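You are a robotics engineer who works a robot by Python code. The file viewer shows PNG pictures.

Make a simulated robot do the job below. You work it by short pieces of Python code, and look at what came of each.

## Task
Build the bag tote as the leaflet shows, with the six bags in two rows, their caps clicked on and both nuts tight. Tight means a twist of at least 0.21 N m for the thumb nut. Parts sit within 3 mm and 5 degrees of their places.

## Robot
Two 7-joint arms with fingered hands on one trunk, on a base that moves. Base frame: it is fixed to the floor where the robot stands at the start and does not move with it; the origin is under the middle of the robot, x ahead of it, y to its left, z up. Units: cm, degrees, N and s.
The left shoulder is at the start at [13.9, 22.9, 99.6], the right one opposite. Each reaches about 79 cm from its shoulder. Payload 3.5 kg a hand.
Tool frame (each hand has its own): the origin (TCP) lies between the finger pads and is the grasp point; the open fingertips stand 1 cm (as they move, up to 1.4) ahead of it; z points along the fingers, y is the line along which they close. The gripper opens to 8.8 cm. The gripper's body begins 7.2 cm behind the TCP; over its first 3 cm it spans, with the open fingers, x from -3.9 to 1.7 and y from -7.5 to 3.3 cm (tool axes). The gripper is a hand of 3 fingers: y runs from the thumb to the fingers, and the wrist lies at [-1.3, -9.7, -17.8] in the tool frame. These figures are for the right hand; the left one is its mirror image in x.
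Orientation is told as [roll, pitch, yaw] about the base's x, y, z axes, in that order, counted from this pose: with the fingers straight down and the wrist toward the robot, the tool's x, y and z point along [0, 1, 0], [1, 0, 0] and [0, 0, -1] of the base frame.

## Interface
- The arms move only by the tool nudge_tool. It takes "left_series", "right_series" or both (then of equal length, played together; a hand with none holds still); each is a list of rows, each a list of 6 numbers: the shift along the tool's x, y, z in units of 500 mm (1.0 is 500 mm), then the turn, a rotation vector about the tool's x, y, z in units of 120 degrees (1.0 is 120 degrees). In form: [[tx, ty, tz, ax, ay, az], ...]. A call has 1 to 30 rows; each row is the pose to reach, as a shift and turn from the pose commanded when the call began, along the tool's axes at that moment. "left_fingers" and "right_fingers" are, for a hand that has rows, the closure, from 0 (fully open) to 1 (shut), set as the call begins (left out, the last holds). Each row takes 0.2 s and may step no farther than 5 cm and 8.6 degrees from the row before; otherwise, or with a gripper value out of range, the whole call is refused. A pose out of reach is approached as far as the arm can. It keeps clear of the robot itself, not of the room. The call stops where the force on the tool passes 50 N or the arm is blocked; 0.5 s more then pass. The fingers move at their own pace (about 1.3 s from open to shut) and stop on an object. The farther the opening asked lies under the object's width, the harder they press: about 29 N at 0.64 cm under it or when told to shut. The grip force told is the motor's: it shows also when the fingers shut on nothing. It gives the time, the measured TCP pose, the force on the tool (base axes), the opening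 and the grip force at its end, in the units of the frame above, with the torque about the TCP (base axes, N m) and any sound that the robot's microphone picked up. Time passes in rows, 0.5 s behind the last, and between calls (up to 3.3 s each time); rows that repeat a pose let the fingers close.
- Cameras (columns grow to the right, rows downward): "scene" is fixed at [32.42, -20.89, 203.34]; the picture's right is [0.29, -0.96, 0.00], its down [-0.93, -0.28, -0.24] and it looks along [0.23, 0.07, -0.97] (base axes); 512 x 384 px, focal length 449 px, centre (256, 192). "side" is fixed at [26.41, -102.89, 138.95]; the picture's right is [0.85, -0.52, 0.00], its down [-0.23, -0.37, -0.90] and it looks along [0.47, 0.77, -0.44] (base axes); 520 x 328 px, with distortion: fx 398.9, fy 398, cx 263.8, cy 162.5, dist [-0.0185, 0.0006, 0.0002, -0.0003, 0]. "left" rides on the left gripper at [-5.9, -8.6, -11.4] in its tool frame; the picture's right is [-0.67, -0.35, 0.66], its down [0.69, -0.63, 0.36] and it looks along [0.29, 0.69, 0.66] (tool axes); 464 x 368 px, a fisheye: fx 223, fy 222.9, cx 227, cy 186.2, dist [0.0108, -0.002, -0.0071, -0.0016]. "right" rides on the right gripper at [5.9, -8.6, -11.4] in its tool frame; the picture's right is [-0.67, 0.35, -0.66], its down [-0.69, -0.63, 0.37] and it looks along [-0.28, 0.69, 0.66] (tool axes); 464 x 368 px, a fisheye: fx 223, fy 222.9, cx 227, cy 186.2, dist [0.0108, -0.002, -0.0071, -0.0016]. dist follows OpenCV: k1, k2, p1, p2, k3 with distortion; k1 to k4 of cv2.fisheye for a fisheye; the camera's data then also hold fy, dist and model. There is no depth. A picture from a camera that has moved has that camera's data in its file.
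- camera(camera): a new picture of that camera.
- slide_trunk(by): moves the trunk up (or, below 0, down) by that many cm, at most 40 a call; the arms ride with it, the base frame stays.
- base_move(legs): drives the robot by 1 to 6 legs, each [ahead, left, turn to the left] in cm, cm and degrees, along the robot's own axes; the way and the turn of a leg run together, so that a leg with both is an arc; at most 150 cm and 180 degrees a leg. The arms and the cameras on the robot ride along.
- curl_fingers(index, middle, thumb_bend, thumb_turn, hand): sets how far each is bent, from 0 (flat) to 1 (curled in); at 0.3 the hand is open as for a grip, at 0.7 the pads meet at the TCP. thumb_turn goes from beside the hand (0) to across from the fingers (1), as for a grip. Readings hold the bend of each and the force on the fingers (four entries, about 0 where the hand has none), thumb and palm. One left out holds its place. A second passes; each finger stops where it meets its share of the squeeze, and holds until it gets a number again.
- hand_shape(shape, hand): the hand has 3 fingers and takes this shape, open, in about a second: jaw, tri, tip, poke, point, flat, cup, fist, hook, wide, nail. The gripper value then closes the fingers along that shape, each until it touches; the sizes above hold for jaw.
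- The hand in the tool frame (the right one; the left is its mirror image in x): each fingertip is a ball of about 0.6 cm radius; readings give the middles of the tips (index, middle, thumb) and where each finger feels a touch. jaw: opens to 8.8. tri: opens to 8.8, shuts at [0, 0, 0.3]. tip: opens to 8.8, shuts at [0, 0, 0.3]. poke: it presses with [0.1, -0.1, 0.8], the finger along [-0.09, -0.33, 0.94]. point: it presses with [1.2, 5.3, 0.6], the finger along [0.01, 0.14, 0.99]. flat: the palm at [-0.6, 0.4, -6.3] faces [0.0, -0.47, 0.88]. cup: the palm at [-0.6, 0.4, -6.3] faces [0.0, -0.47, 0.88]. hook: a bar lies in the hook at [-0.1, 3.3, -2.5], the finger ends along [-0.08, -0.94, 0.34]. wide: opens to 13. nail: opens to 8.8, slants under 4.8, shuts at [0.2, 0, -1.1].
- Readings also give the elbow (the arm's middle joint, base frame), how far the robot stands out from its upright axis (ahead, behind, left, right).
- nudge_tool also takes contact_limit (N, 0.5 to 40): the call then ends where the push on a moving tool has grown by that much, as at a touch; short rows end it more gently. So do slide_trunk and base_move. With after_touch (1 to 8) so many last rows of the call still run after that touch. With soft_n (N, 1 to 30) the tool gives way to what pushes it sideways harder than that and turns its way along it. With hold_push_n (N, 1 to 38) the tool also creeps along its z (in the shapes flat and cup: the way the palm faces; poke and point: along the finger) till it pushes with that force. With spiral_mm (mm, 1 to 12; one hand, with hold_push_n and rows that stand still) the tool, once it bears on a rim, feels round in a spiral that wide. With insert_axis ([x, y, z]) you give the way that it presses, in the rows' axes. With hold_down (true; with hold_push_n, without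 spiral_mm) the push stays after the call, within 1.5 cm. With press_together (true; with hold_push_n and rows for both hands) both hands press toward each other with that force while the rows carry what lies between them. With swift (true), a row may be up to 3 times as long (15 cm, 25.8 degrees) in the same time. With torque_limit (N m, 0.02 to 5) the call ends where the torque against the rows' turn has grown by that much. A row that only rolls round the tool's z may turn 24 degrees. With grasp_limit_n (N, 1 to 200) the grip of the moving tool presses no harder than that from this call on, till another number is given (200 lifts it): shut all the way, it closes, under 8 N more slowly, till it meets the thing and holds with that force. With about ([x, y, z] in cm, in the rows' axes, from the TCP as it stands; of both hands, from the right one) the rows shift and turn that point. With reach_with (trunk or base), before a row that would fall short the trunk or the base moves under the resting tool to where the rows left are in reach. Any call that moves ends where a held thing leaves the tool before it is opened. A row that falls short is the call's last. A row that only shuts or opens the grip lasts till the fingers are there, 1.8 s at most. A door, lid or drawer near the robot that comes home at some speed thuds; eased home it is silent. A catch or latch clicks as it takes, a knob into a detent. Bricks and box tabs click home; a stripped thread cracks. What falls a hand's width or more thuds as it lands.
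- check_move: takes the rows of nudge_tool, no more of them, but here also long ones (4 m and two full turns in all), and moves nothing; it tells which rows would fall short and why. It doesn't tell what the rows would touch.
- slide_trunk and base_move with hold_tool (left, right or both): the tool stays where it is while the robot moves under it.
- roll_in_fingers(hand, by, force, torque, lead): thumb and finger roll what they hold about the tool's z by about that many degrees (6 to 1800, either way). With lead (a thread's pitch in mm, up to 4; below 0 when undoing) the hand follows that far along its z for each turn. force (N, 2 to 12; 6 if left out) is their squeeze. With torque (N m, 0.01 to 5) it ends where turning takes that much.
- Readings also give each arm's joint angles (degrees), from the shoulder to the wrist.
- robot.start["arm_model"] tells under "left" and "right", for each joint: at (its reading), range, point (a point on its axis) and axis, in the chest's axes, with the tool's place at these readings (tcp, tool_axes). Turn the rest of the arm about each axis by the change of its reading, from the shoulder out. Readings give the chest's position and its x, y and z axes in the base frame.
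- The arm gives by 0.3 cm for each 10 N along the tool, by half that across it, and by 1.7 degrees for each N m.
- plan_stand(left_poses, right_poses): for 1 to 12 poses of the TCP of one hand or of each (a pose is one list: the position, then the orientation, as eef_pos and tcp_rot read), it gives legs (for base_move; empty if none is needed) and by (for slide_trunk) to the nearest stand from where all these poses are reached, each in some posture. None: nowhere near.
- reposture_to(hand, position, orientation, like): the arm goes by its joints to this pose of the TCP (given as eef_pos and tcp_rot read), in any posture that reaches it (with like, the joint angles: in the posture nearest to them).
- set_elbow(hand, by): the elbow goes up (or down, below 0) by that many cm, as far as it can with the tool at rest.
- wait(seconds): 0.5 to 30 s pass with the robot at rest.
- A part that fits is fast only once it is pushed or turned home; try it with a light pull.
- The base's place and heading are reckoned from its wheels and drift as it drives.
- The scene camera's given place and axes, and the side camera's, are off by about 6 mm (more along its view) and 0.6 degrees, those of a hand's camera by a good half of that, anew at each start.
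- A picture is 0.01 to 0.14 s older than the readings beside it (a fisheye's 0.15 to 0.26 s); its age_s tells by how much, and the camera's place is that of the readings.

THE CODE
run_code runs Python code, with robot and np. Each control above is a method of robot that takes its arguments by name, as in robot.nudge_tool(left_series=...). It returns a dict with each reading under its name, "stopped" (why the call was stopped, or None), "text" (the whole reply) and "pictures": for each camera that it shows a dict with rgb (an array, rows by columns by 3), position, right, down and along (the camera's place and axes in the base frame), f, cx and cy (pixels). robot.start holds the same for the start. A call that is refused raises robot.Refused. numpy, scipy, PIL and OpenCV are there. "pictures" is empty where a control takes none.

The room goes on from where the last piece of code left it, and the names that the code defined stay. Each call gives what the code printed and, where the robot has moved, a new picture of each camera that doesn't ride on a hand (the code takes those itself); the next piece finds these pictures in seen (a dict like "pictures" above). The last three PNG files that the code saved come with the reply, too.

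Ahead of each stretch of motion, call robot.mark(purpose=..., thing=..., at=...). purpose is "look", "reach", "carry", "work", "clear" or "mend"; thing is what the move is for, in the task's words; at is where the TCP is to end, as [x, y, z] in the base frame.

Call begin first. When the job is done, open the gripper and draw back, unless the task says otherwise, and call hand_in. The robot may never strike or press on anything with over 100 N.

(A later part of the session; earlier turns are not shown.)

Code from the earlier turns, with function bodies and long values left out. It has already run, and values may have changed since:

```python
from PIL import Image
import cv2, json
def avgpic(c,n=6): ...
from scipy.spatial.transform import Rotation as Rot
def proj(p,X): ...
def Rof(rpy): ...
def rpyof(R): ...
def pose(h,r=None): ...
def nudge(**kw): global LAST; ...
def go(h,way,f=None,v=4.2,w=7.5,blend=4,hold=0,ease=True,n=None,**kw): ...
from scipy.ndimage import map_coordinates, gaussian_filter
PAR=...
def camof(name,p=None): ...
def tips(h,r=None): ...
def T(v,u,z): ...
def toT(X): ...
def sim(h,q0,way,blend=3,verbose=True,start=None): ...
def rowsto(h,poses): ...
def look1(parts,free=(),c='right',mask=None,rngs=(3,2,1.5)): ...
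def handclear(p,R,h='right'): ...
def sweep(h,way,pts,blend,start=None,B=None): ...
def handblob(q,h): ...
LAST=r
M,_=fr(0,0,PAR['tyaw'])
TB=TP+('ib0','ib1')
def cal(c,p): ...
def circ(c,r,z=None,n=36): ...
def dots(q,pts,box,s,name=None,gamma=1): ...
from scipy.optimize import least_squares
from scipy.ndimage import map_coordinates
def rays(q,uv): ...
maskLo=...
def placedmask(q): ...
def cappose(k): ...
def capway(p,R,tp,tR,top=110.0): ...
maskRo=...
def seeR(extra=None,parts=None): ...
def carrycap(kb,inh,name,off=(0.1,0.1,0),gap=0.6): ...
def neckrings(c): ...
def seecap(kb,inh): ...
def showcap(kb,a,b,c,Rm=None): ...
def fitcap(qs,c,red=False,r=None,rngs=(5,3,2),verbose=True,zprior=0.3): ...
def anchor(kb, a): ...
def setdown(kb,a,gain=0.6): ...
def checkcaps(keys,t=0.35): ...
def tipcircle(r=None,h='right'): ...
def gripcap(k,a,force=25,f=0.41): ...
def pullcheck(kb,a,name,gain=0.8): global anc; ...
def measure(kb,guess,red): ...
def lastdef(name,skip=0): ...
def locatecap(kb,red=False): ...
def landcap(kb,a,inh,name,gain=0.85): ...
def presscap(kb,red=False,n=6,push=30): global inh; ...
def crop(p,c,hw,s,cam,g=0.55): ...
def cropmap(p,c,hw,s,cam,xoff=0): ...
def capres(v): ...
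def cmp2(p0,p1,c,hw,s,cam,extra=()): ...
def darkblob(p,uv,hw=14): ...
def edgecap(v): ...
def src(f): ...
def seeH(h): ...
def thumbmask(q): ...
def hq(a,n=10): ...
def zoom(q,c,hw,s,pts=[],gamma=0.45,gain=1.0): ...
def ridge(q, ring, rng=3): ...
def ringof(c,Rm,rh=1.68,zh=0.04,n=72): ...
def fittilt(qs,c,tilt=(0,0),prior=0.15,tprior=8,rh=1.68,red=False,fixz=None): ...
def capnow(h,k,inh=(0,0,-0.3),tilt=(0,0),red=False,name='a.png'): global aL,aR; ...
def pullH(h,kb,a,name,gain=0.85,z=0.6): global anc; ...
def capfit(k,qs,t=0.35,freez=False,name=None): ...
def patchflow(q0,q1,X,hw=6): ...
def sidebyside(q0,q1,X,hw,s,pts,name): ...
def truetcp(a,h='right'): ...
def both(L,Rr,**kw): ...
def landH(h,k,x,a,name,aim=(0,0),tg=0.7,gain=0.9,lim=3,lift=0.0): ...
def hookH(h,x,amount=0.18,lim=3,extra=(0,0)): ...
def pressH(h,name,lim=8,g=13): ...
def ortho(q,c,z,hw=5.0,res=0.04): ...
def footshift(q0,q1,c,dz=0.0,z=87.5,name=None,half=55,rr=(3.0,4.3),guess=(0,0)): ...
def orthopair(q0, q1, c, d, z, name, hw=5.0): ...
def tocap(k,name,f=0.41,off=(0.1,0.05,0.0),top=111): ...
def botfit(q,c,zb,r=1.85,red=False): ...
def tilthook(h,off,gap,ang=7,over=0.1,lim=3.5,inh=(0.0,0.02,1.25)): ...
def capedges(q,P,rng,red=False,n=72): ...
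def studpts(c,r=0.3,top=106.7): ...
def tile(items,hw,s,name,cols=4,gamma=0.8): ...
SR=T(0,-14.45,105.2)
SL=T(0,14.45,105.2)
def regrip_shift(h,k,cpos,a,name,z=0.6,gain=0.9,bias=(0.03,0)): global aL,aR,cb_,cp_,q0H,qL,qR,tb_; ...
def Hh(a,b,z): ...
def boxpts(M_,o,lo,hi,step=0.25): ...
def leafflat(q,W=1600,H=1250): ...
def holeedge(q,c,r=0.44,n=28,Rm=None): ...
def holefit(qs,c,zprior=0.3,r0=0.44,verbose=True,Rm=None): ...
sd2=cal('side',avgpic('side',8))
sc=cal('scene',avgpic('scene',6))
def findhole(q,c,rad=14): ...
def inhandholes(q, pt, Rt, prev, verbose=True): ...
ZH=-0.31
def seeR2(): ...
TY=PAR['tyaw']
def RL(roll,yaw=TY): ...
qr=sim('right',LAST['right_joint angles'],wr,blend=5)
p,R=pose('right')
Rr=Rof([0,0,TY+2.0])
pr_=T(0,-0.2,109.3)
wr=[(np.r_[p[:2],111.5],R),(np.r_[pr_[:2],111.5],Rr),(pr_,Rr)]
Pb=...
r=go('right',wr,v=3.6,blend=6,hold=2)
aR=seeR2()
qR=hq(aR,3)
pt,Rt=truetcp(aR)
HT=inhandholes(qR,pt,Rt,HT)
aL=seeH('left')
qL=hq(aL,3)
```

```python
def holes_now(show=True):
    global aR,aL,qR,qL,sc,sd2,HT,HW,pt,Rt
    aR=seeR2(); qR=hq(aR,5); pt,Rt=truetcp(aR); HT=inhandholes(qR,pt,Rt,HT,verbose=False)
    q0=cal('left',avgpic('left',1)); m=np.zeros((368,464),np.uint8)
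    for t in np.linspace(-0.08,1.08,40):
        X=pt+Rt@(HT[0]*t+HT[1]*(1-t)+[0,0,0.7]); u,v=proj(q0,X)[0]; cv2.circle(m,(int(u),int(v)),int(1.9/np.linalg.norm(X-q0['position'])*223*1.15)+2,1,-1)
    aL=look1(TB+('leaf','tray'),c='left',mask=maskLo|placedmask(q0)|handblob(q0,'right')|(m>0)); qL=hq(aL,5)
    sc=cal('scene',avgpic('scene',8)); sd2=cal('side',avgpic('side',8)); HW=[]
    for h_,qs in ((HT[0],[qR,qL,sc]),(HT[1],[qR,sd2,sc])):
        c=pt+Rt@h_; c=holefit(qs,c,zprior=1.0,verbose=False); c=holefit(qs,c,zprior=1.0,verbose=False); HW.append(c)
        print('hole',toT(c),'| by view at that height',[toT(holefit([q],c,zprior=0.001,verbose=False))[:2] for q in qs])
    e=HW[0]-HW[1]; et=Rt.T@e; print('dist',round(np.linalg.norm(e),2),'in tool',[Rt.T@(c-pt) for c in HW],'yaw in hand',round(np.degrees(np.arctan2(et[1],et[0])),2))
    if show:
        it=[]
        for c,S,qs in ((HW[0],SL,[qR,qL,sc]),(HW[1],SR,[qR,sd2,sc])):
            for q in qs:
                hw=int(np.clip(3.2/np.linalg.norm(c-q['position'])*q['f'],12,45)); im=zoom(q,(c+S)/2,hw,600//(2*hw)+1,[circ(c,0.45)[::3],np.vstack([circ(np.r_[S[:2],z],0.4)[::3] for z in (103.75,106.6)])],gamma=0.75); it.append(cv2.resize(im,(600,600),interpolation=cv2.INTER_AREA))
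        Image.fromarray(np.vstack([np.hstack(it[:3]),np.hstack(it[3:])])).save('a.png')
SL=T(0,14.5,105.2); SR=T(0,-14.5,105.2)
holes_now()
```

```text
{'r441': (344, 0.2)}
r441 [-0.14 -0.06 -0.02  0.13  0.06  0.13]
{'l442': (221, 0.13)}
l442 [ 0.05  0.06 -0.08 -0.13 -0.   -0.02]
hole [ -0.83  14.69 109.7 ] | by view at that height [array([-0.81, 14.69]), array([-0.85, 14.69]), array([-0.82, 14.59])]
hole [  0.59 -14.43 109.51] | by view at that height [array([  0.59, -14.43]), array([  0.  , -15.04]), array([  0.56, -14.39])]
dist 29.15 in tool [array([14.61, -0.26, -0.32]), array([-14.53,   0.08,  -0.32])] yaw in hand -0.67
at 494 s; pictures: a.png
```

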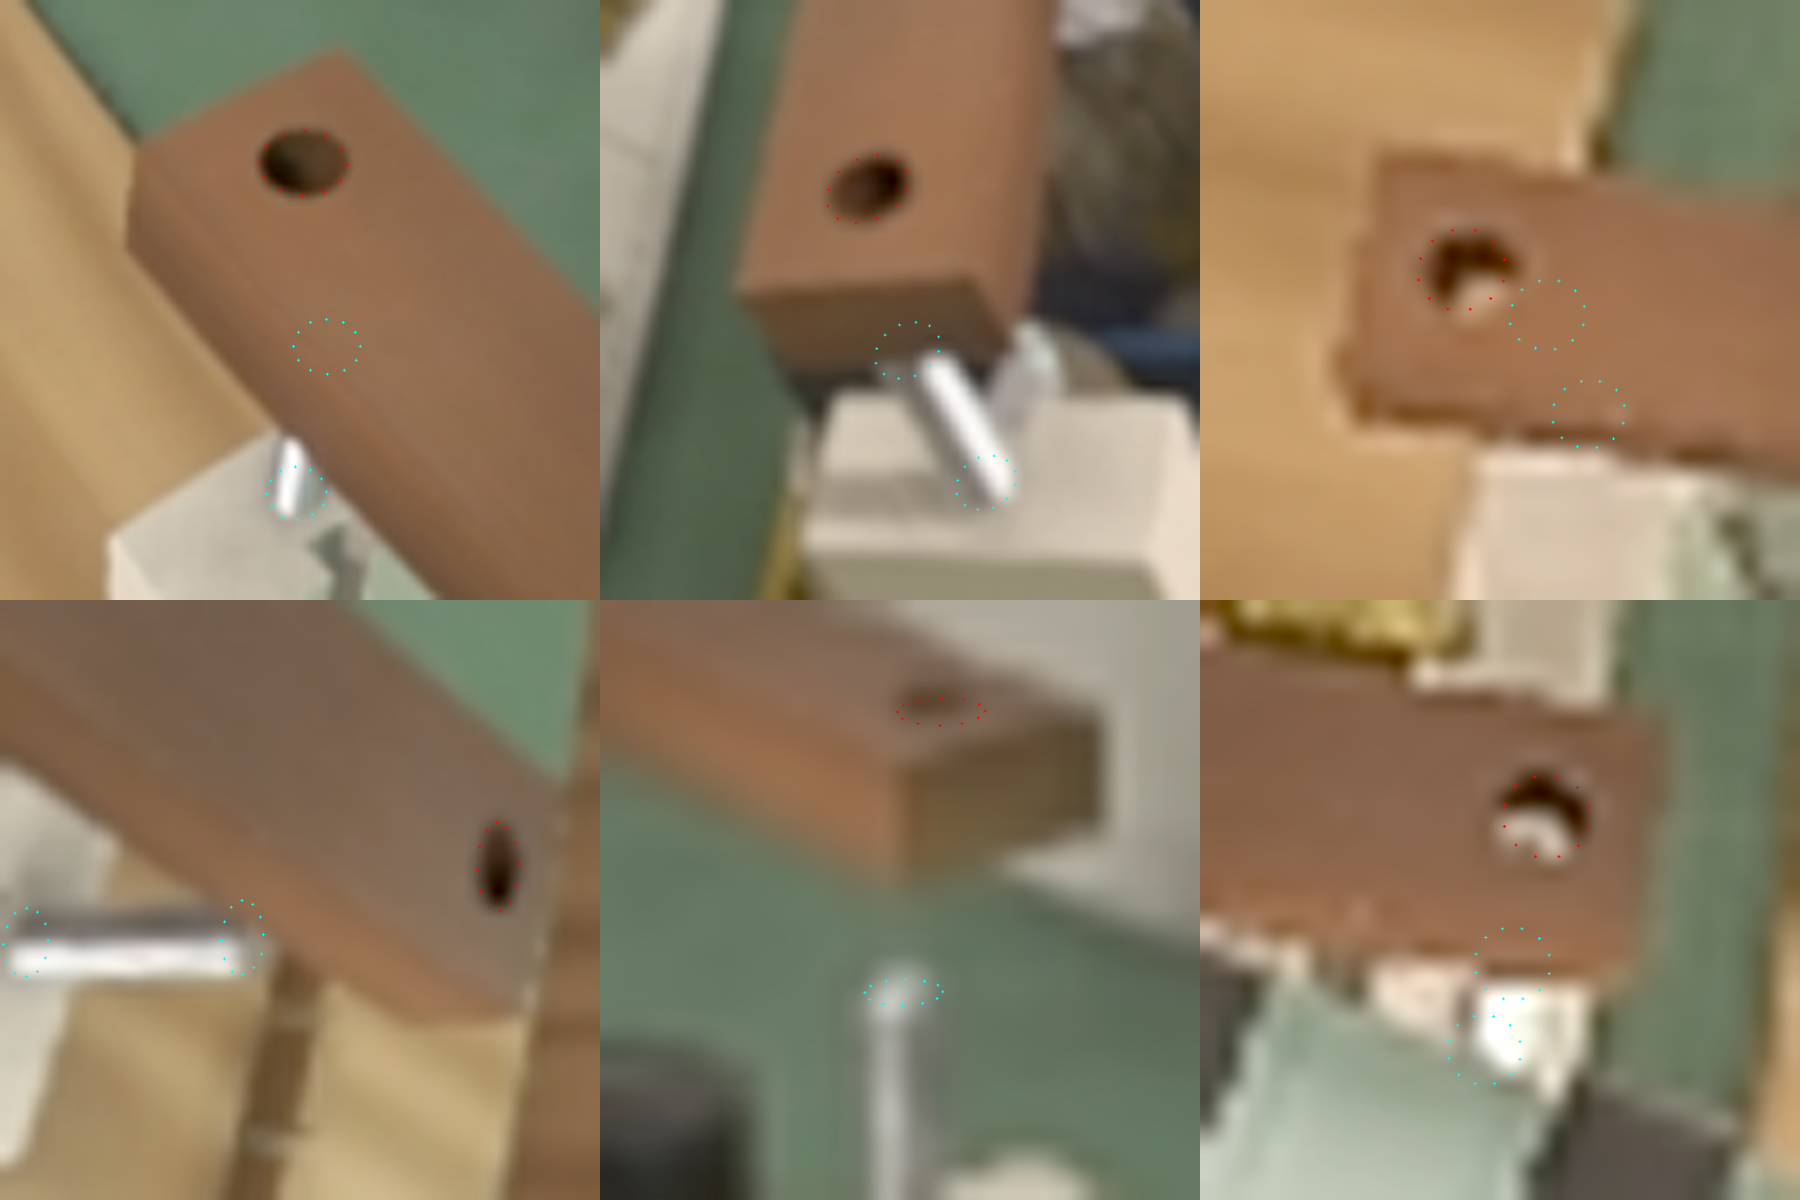

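```python
def studedges(q,c,r,zs,rng=2.0):
    im=gaussian_filter(q['rgb'].astype(float),(0.5,0.5,0)); d=np.r_[c[:2]-q['position'][:2],0]; dn=np.linalg.norm(d); d/=dn; n=np.array([-d[1],d[0],0]); out=[]
    for s in (1,-1):
        off=s*n*r*np.sqrt(1-(r/dn)**2)-d*r*r/dn
        for z in zs:
            X=np.r_[c[:2],z]+off; u,u2,uc=proj(q,np.array([X,X+[0,0,0.1],np.r_[c[:2],z]])); t=u2-u; t/=np.linalg.norm(t); nn=np.array([t[1],-t[0]]); nn*=np.sign(nn@(u-uc))
            if not(4<u[0]<im.shape[1]-4 and 4<u[1]<im.shape[0]-4): continue
            w=np.arange(-rng*0.6,rng+.01,0.1); Q=u+w[:,None]*nn; V=np.stack([map_coordinates(im[...,i],[Q[:,1],Q[:,0]],order=3,prefilter=False) for i in range(3)],1)
            V=np.c_[V[:,0]-V[:,1],V[:,2]-V[:,1],V.mean(1)*0.35]; g=np.linalg.norm(np.gradient(V,axis=0),axis=1)*10; i=g.argmax()
            if 0<i<len(w)-1 and g[i]>3: out.append((Q[i],s))
    return out
def studfit(views,c,r=0.4):
    x=np.r_[c[:2],r]
    for it in range(2):
        E=[studedges(q,x,x[2],np.arange(z0,z1,0.12)) for q,z0,z1 in views]
        def res(v,split=False):
            o=[]
            for (q,_,_),e in zip(views,E):
                if not e: o.append(np.zeros(0)); continue
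                D=rays(q,np.array([p for p,s in e]))[:,:2]; D/=np.linalg.norm(D,axis=1)[:,None]; w=v[:2]-q['position'][:2]
                o.append((w[0]*D[:,1]-w[1]*D[:,0])-np.array([s for p,s in e])*v[2])
            return o if split else np.concatenate(o)
        s=least_squares(res,x,loss='cauchy',f_scale=0.03); x=s.x
    print('stud',toT(np.r_[x[:2],0])[:2],'r',round(x[2],3))
    for (q,_,_),e,o in zip(views,E,res(x,True)):
        sg=np.array([s for p,s in e]); print('  ',np.round(toT(q['position'])),[(int((sg==s).sum()),round(float(np.median(o[sg==s])),3)) for s in (1,-1) if (sg==s).any()])
    return x
xl=studfit([(camof('l338'),104.0,106.2),(camof('l358'),104.0,106.2),(camof('l420'),104.2,106.2),(camof('r390'),104.2,106.2),(camof('r428'),104.2,105.6),(camof('r369'),104.6,106.2),(camof('r414'),104.2,106.2)],SL)
xr=studfit([(camof('r369'),104.2,106.2),(camof('r421'),104.1,105.9),(qR,104.1,106.2),(camof('r408'),104.2,106.2),(sd2,104.3,106.1),(camof('l351'),104.2,106.2)],SR)
```

```text
stud [ 0.01 14.49] r 0.391
   [ -4.   3. 113.] [(17, -0.007)]
   [ -4.   3. 113.] [(17, 0.007)]
   [-10.  27. 125.] [(16, 0.004), (17, 0.001)]
   [ -6.   2. 112.] [(2, 0.013), (14, 0.007)]
   [ -4.   6. 112.] [(1, 0.075), (11, -0.005)]
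   [ -8. -11. 123.] [(14, -0.012), (14, -0.007)]
   [ -2.  -0. 113.] []
stud [ -0.01 -14.48] r 0.383
   [ -8. -11. 123.] [(16, 0.008), (17, -0.074)]
   [ -2.  -1. 112.] [(16, -0.006), (16, 0.014)]
   [ -9.   6. 121.] [(18, 0.0), (18, -0.012)]
   [-15.  -8. 112.] []
   [-47. -92. 139.] [(15, -0.001), (3, -0.049)]
   [-13.   3. 113.] []
at 494 s; pictures: none, as the robot has not moved
```

```python
SL=T(0.0,14.49,106.6); SR=T(0.0,-14.49,106.6); TH=1.42
def barmove(tl,tr,prefer=0.5):
    # rigid motion that takes the two holes (top face) to tl, tr
    e0=HW[0]-HW[1]; e1=tl-tr; e0=e0/np.linalg.norm(e0); e1=e1/np.linalg.norm(e1); ax=np.cross(e0,e1); D=Rot.from_rotvec(ax).as_matrix()
    a0=HW[0]*prefer+HW[1]*(1-prefer); a1=tl*prefer+tr*(1-prefer); p,R=pose('right')
    return p+(a1+D@(pt-a0)-pt),D@R
def ramp(h,tp,tR,n,hold=0):
    p,R=pose(h); rv=Rot.from_matrix(tR@R.T).as_rotvec(); s=[0.5-0.5*np.cos(np.pi*(i+1)/n) for i in range(n)]+[1]*hold
    return [(p+(tp-p)*t,Rot.from_rotvec(rv*t).as_matrix()@R) for t in s]
tp,tR=barmove(SL+[0,0,TH+0.3],SR+[0,0,TH+0.95],prefer=0.8); print(tp-pose('right')[0],rpyof(tR))
r=nudge(right_series=rowsto('right',ramp('right',tp,tR,6,2))); print(r['right_fingertips'])
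holes_now()
```

```text
[ 0.13 -0.19 -0.96] [-1.37 -0.44  2.93]
t=495.7 stopped=None
 right: pos [67.08, -8.65, 108.4] rot [-1.5, -0.4, 3.4] F [0.7, -0.1, -0.3] T [0.0, 0.01, -0.01] w 1.85 grip 13.0 ff [9.3, 3.5, 0.1, 0.1, 12.8, 0.0] q [127.4, 39.9, -79.9, 97.3, 112.9, -101.8, 114.2]
  >> right joints allow a turn about the tool's z of: [70.0, -130.0]
[[0.61, 1.34, 0.32], [-0.94, 1.43, 0.34], [0.12, -1.91, 0.28]]
{'r443': (330, 0.18)}
r443 [-0.17 -0.05 -0.    0.11  0.1   0.07]
{'l444': (231, 0.13)}
l444 [ 0.05  0.06 -0.07 -0.13 -0.01 -0.04]
hole [ -0.22  14.42 108.38] | by view at that height [array([-0.21, 14.42]), array([-0.22, 14.42]), array([-0.25, 14.43])]
hole [ -0.05 -14.59 109.02] | by view at that height [array([ -0.06, -14.6 ]), array([ -0.64, -15.56]), array([  0.06, -14.57])]
dist 29.02 in tool [array([14.58, -0.28, -0.36]), array([-14.44,   0.03,  -0.38])] yaw in hand -0.62
at 496 s; pictures: scene, side, a.png
```

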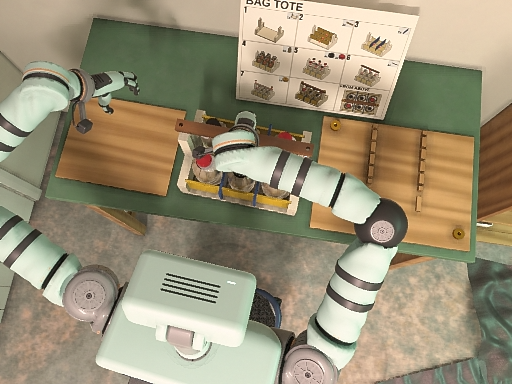

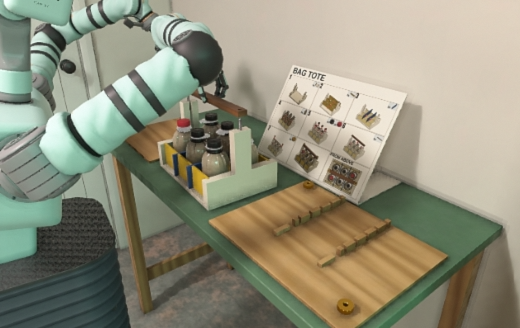

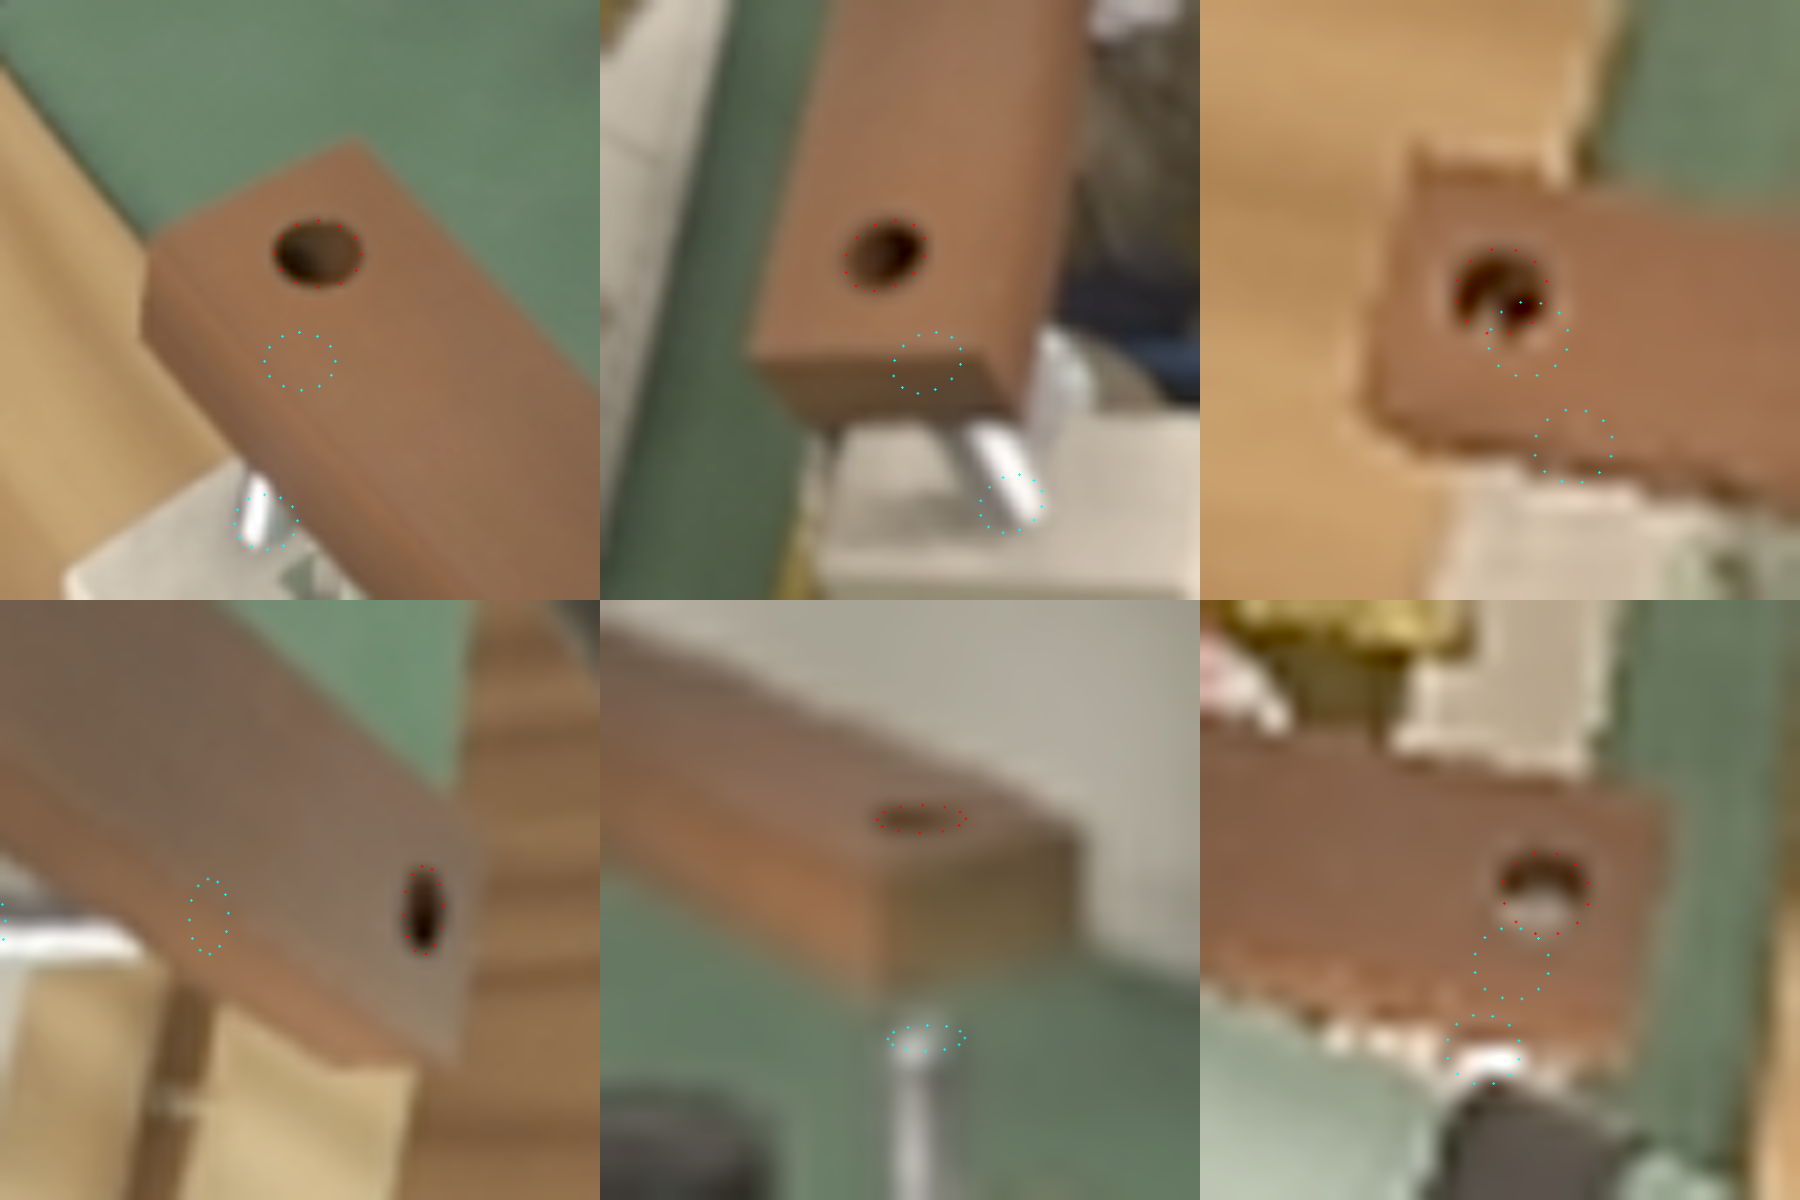

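```python
holes_now()
print(pose('right'))
```

```text
{'r445': (328, 0.18)}
r445 [-0.17 -0.05 -0.    0.11  0.09  0.07]
{'l446': (232, 0.14)}
l446 [ 0.05  0.06 -0.07 -0.13 -0.01 -0.04]
hole [ -0.22  14.42 108.38] | by view at that height [array([-0.21, 14.42]), array([-0.21, 14.42]), array([-0.25, 14.43])]
hole [ -0.05 -14.59 109.02] | by view at that height [array([ -0.06, -14.6 ]), array([ -0.64, -15.56]), array([  0.05, -14.57])]
dist 29.01 in tool [array([14.58, -0.28, -0.36]), array([-14.43,   0.03,  -0.38])] yaw in hand -0.61
(array([ 67.08,  -8.65, 108.4 ]), array([[-0.06,  1.  ,  0.01],
       [ 1.  ,  0.06, -0.03],
       [-0.03,  0.01, -1.  ]]))
at 496 s; pictures: a.png
```

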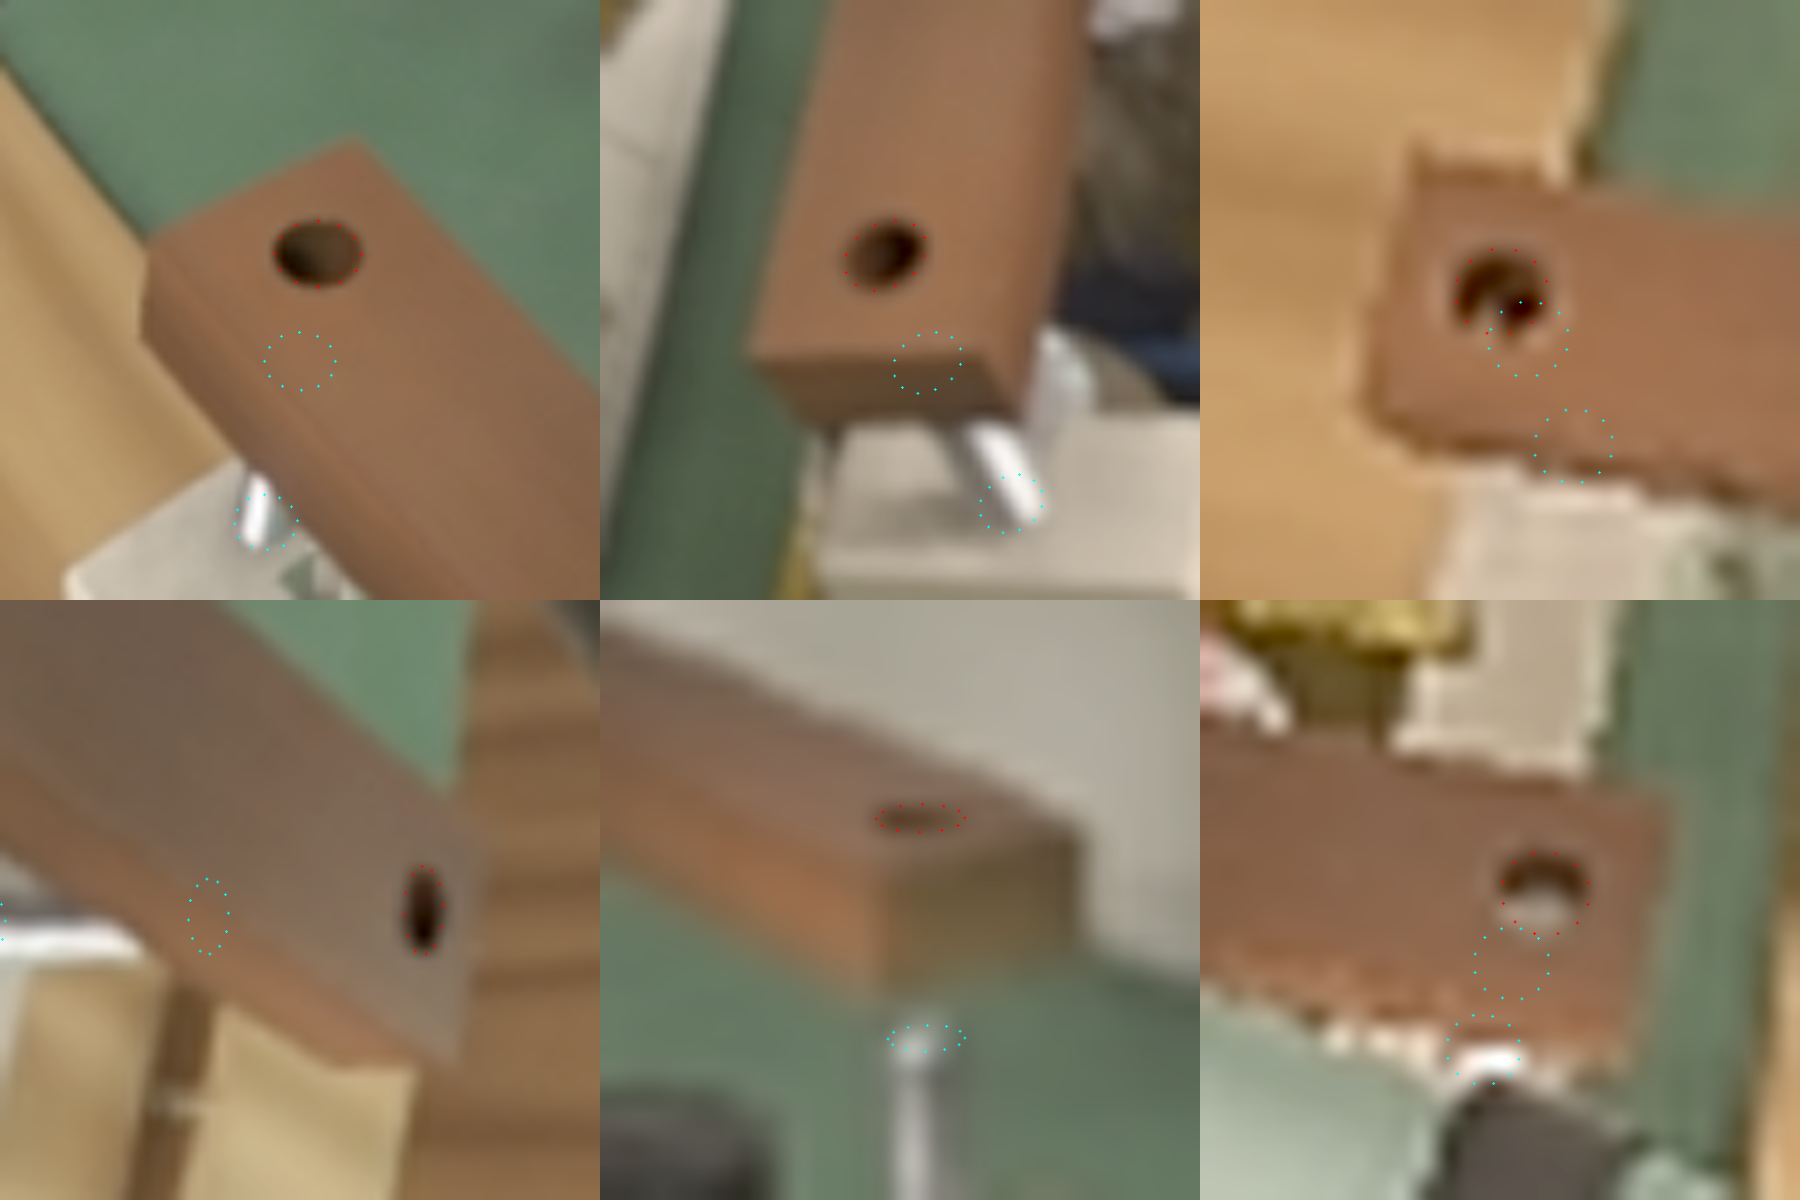

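```python
tp,tR=barmove(T(-0.02,14.50,108.15),T(0.0,-14.50,108.78))
print(tp,rpyof(tR))
robot.mark(purpose='carry',thing='handle',at=[float(x) for x in tp])
r=nudge(right_series=rowsto('right',ramp('right',tp,tR,5,0)))
holes_now()
```

```text
[ 67.2   -8.56 108.16] [-1.49 -0.41  3.11]
t=497.0 stopped=None
 right: pos [67.23, -8.59, 108.24] rot [-1.4, -0.4, 3.0] F [0.0, 0.3, -0.8] T [0.01, 0.06, -0.03] w 1.86 grip 12.9 ff [9.0, 3.5, 0.0, 0.0, 12.6, 0.0] q [127.3, 39.6, -80.2, 96.9, 112.9, -101.9, 114.5]
  >> right joints allow a turn about the tool's z of: [70.0, -130.0]
{'r447': (357, 0.18)}
r447 [-0.13 -0.13  0.09  0.2   0.01  0.13]
{'l448': (230, 0.13)}
l448 [ 0.05  0.06 -0.08 -0.13 -0.01 -0.03]
hole [  0.06  14.46 108.14] | by view at that height [array([ 0.07, 14.47]), array([ 0.05, 14.47]), array([ 0.03, 14.44])]
hole [ -0.01 -14.59 108.81] | by view at that height [array([ -0.02, -14.6 ]), array([ -0.88, -15.8 ]), array([  0.02, -14.57])]
dist 29.06 in tool [array([14.59, -0.28, -0.36]), array([-14.48,   0.05,  -0.36])] yaw in hand -0.65
at 497 s; pictures: scene, side, a.png
```

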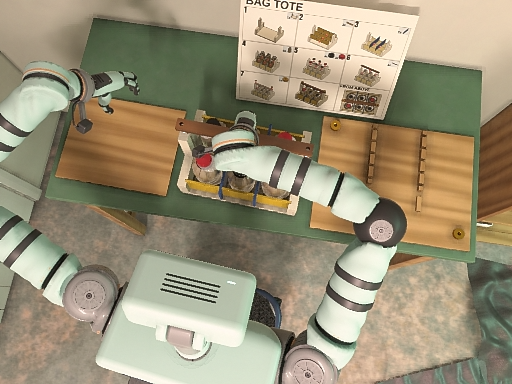

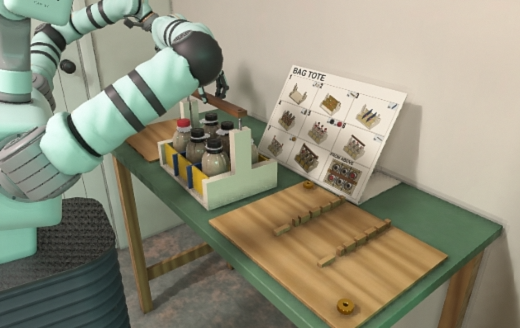

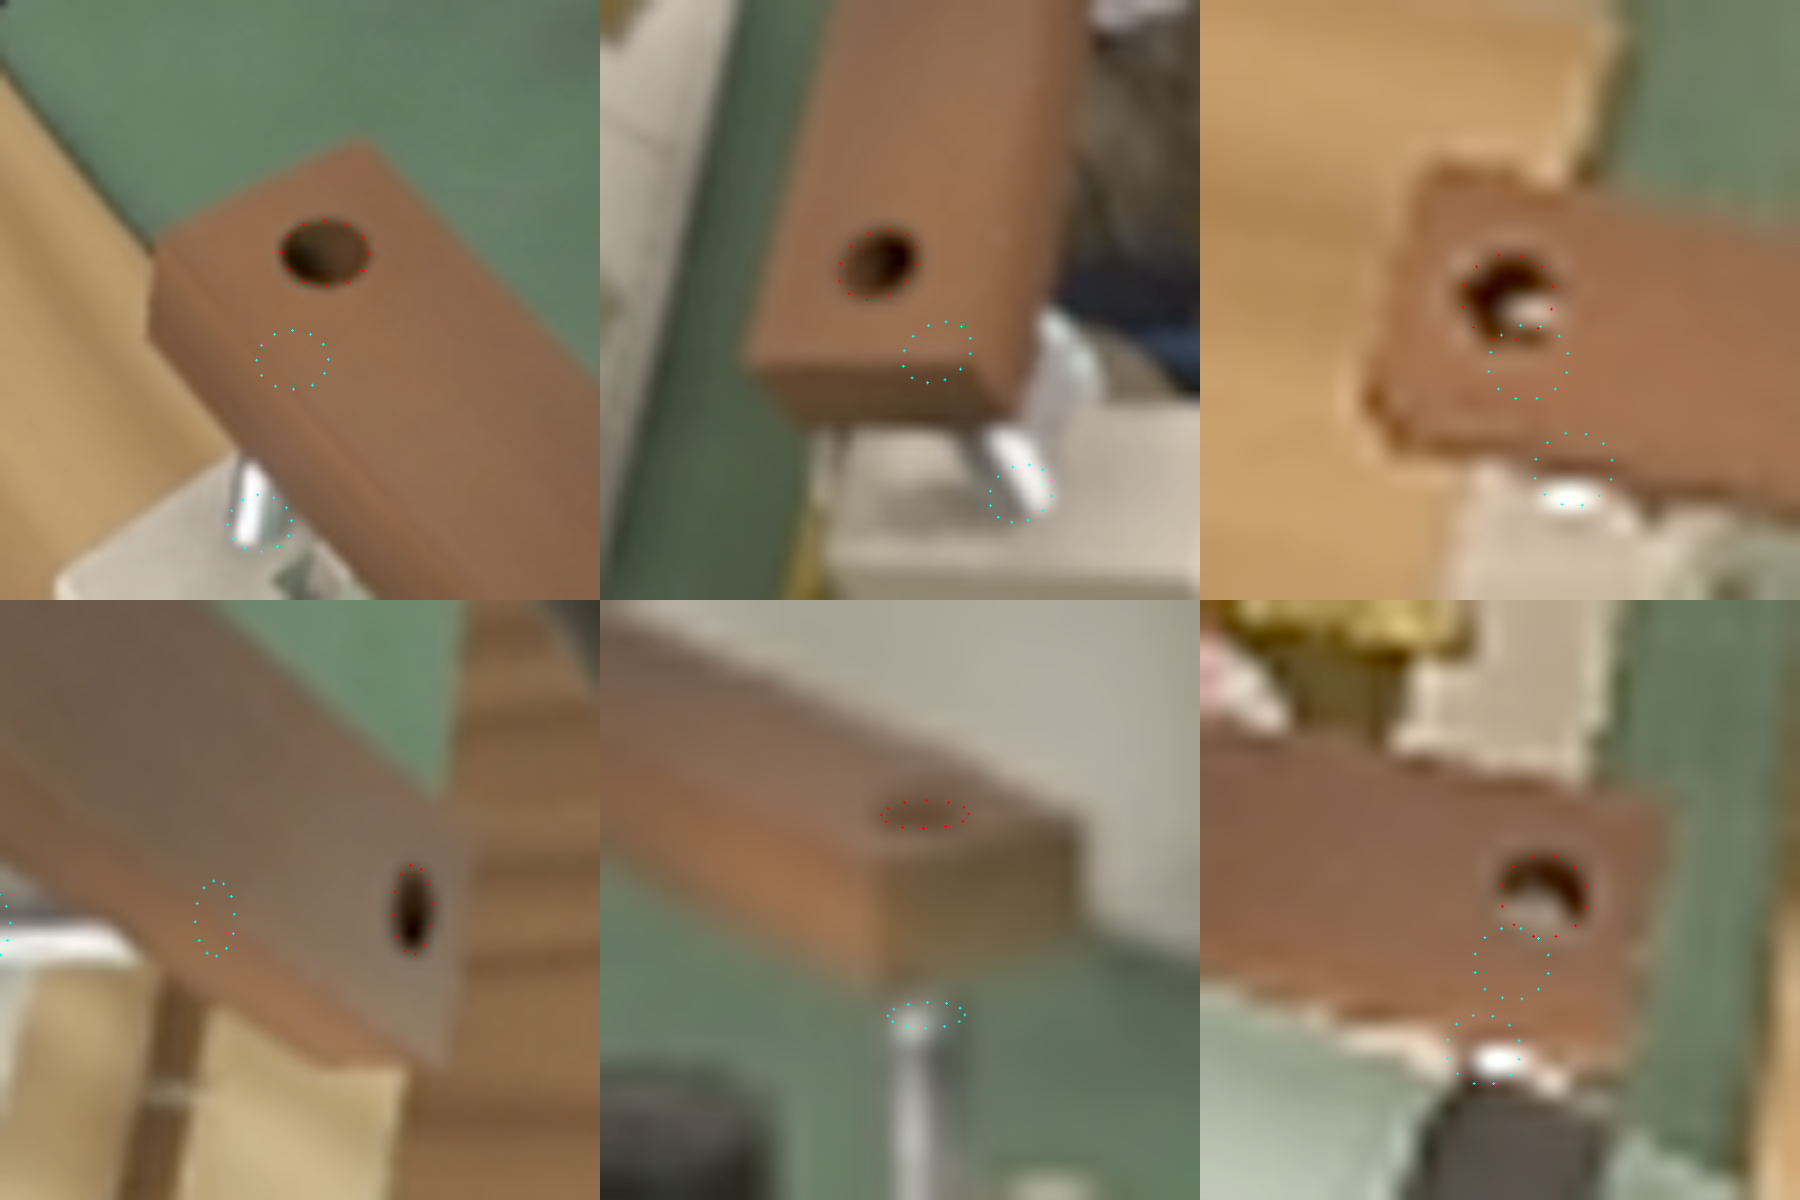

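```python
tp,tR=barmove(T(0.02,14.52,107.58),T(0.0,-14.52,108.25))
print(tp,rpyof(tR))
robot.mark(purpose='carry',thing='handle',at=[float(x) for x in tp])
p,R=pose('right'); ps=ramp('right',tp,tR,5,0)
# sideways part first, then down
ps=[(np.r_[p[:2]+(tp-p)[:2]*min(1,(i+1)/2),q[2]],Rq) for i,(q,Rq) in enumerate(ps)]
r=nudge(right_series=rowsto('right',ps),contact_limit=3)
holes_now()
```

```text
[ 67.21  -8.53 107.68] [-1.42 -0.4   3.1 ]
t=498.7 stopped=stopped in row 5 (right hand): the force on the tool changed by as much as was asked; the commanded pose now lies on the row's line, as far along as the tool got
 right: pos [67.17, -8.47, 108.0] rot [-1.3, -0.4, 3.0] F [0.2, -0.6, -0.3] T [0.02, 0.01, 0.03] w 1.86 grip 13.1 ff [9.4, 3.9, 0.0, 0.0, 13.1, 0.1] q [127.1, 39.4, -80.4, 97.0, 112.4, -101.6, 114.7]
  >> right joints allow a turn about the tool's z of: [70.0, -130.0] | stopped in row 5 (right hand): the force on the tool changed by as much as was asked; the commanded pose now lies on the row's line, as far along as the tool got
{'r449': (326, 0.18)}
r449 [-0.09 -0.06  0.03  0.07  0.03  0.01]
{'l450': (209, 0.13)}
l450 [ 0.05  0.05 -0.05 -0.14 -0.   -0.02]
hole [  0.63  14.41 108.13] | by view at that height [array([ 0.63, 14.41]), array([ 0.61, 14.41]), array([ 0.72, 14.55])]
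hole [ -0.37 -14.62 108.18] | by view at that height [array([ -0.37, -14.63]), array([ -0.73, -15.13]), array([ -0.29, -14.57])]
dist 29.05 in tool [array([14.47,  0.25, -0.66]), array([-14.56,  -0.36,  -0.08])] yaw in hand 1.2
at 499 s; pictures: scene, side, a.png
```

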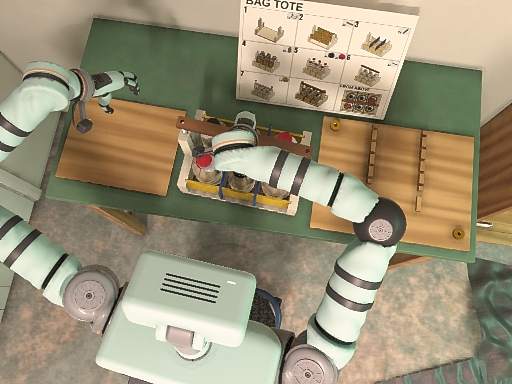

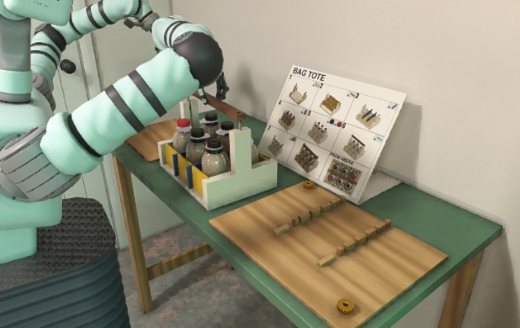

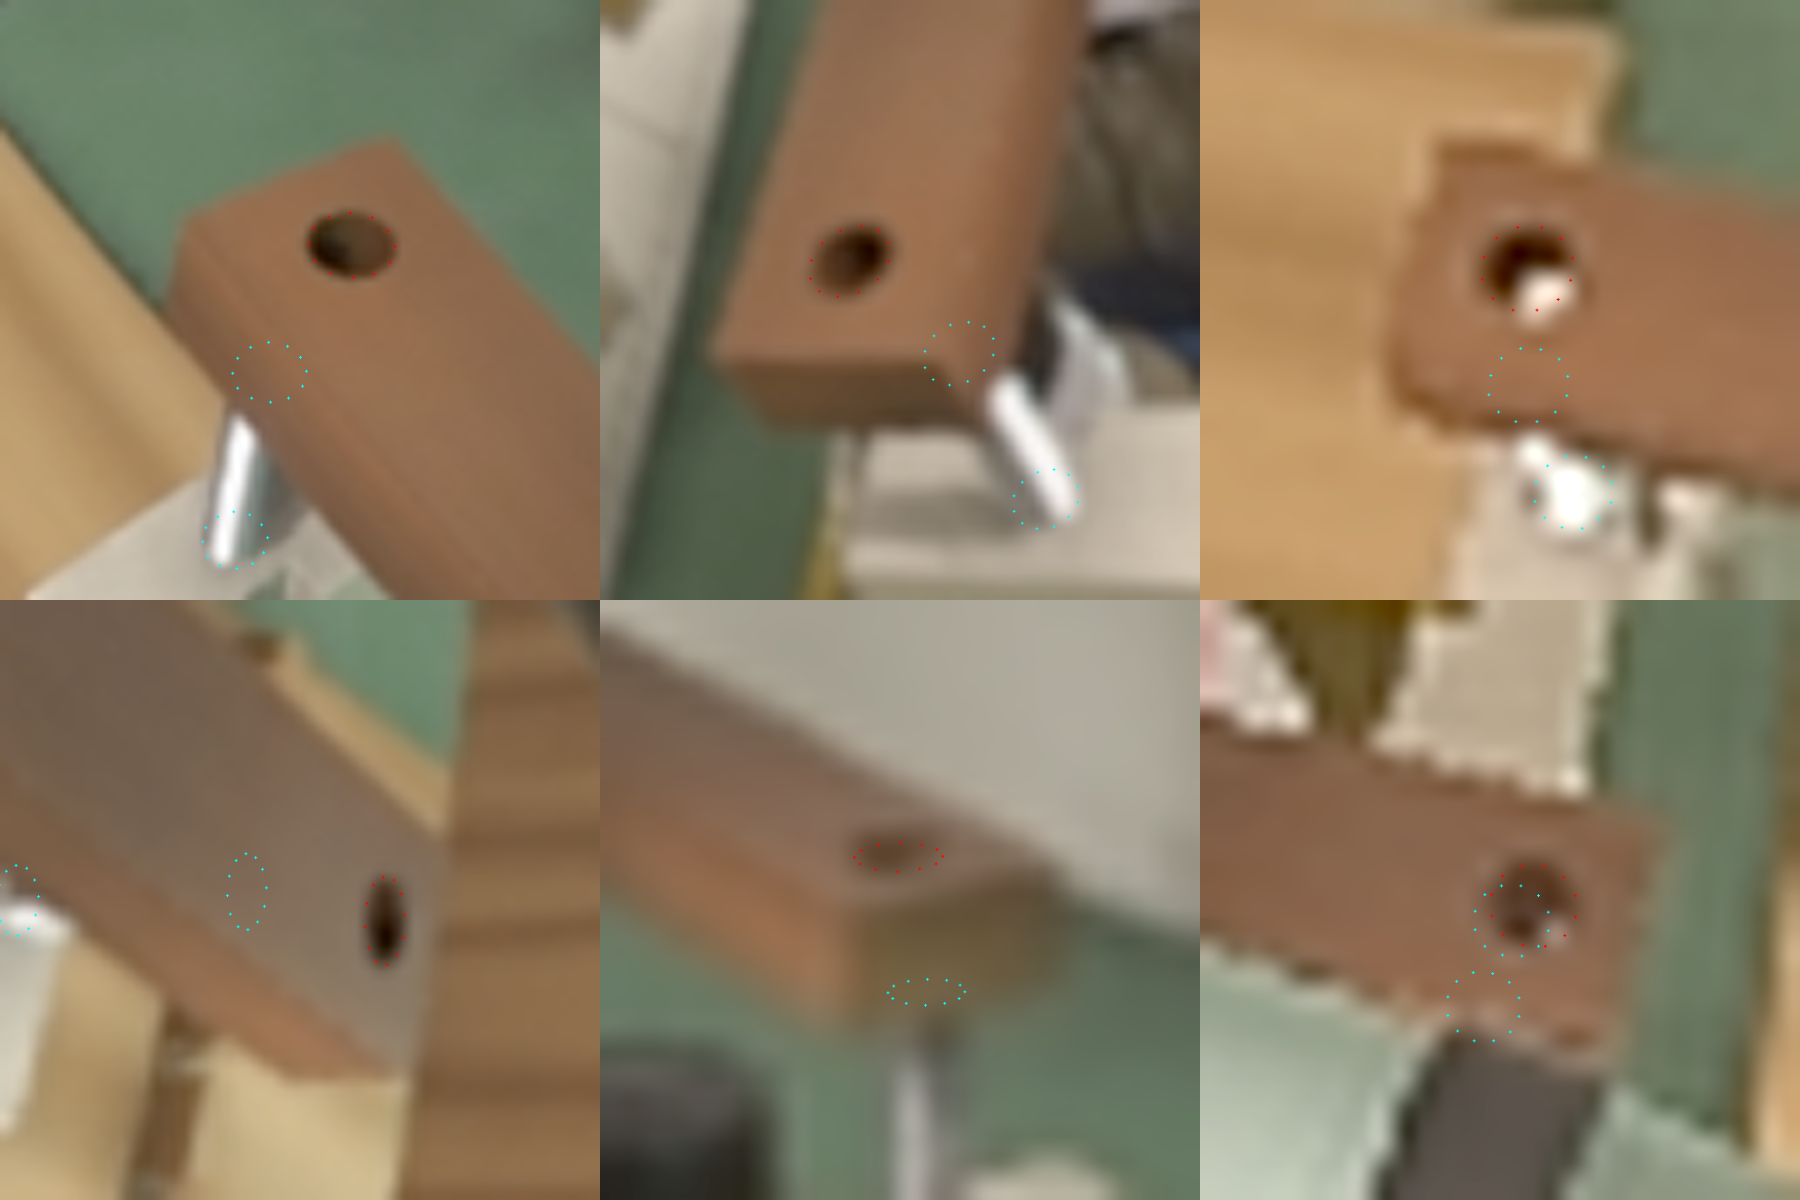

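```python
THb=1.47; ZST=106.68
def bottoms():
    e=HW[0]-HW[1]; e=e/np.linalg.norm(e); z=Rt[:,2]-e*(Rt[:,2]@e); z/=np.linalg.norm(z)
    return HW[0]+z*THb,HW[1]+z*THb,e,z
def barpose(bl,br,roll):
    # TCP pose taking the hole bottoms to bl, br, the bar rolled by roll (deg about +u; negative: near edge low)
    b0,b1,e,z=bottoms(); F0=np.c_[e,z,np.cross(e,z)]
    e1=(bl-br)/np.linalg.norm(bl-br); z1=np.array([0,0,-1.]); z1=z1-e1*(z1@e1); z1/=np.linalg.norm(z1); z1=Rot.from_rotvec(e1*np.radians(roll)).apply(z1)
    D=np.c_[e1,z1,np.cross(e1,z1)]@F0.T; p,R=pose('right')
    return p+((bl+br)/2+D@(pt-(b0+b1)/2)-pt),D@R
def showb():
    b0,b1,e,z=bottoms(); print('bottom L',toT(b0)-[0,14.49,ZST],'R',toT(b1)-[0,-14.49,ZST],'roll',round(-np.degrees(np.arcsin(z@M[:,0])),1))
showb()
tp,tR=barpose(T(-0.1,14.49,ZST+0.4),T(-0.6,-14.49,ZST+0.4),-8)
print(tp,rpyof(tR))
rows=rowsto('right',ramp('right',tp,tR,7))
print(robot.check_move(right_series=rows)['text'][:400])
```

```text
bottom L [ 0.64 -0.08 -0.02] R [-0.35 -0.13  0.03] roll -0.6
[ 66.53  -8.4  108.39] [-1.37 -7.84  3.99]
every row is in reach
right fingertips at the last pose, as now bent (base frame): [[67.9, -8.0, 108.0], [68.0, -9.1, 108.1], [64.6, -8.6, 107.8]]
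at 499 s; pictures: scene, side
```

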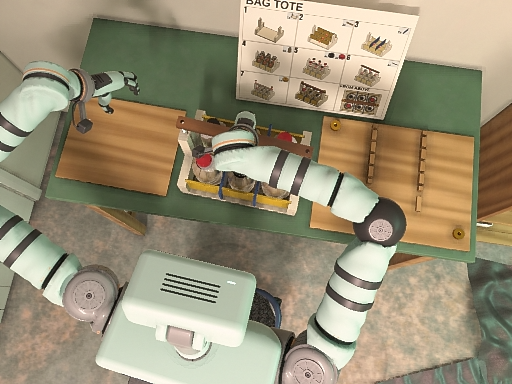

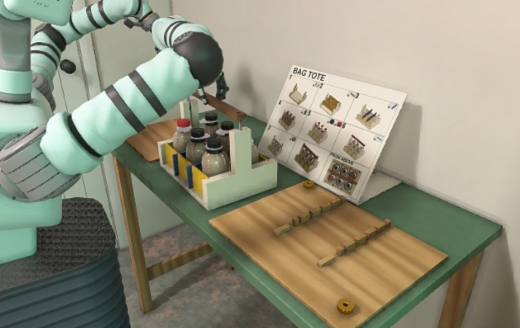

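```python
tp,tR=barpose(T(-0.1,14.49,ZST+0.6),T(-0.6,-14.49,ZST+0.35),-8)
robot.mark(purpose='mend',thing='handle',at=[float(x) for x in tp])
p,R=pose('right'); ps=ramp('right',tp,tR,8)
ps=[(np.r_[q[:2],p[2]+(tp-p)[2]*min(1,(i+1)/3)],Rq) for i,(q,Rq) in enumerate(ps)]
r=nudge(right_series=rowsto('right',ps))
holes_now(); showb()
```

```text
t=500.6 stopped=None
 right: pos [66.54, -8.35, 108.27] rot [-0.9, -7.6, 3.7] F [0.1, -0.7, -0.8] T [0.01, 0.02, 0.03] w 1.86 grip 13.2 ff [9.1, 3.9, 0.0, 0.0, 13.1, 0.1] q [128.2, 41.0, -81.2, 104.3, 105.4, -100.8, 120.8]
  >> right joints allow a turn about the tool's z of: [70.0, -140.0]
{'r451': (294, 0.2)}
r451 [-0.1   0.06  0.05  0.1  -0.01  0.07]
{'l452': (223, 0.13)}
l452 [ 0.05  0.05 -0.08 -0.13 -0.01 -0.04]
hole [ -0.29  14.5  108.11] | by view at that height [array([-0.28, 14.5 ]), array([-0.28, 14.5 ]), array([-0.39, 14.5 ])]
hole [ -1.04 -14.49 108.92] | by view at that height [array([ -1.05, -14.5 ]), array([ -1.21, -14.62]), array([ -0.83, -14.35])]
dist 29.01 in tool [array([14.48,  0.25, -0.14]), array([-14.52,  -0.4 ,  -0.59])] yaw in hand 1.27
bottom L [-0.1  -0.04 -0.02] R [-0.85 -0.05  0.78] roll -7.7
at 501 s; pictures: scene, side, a.png
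```

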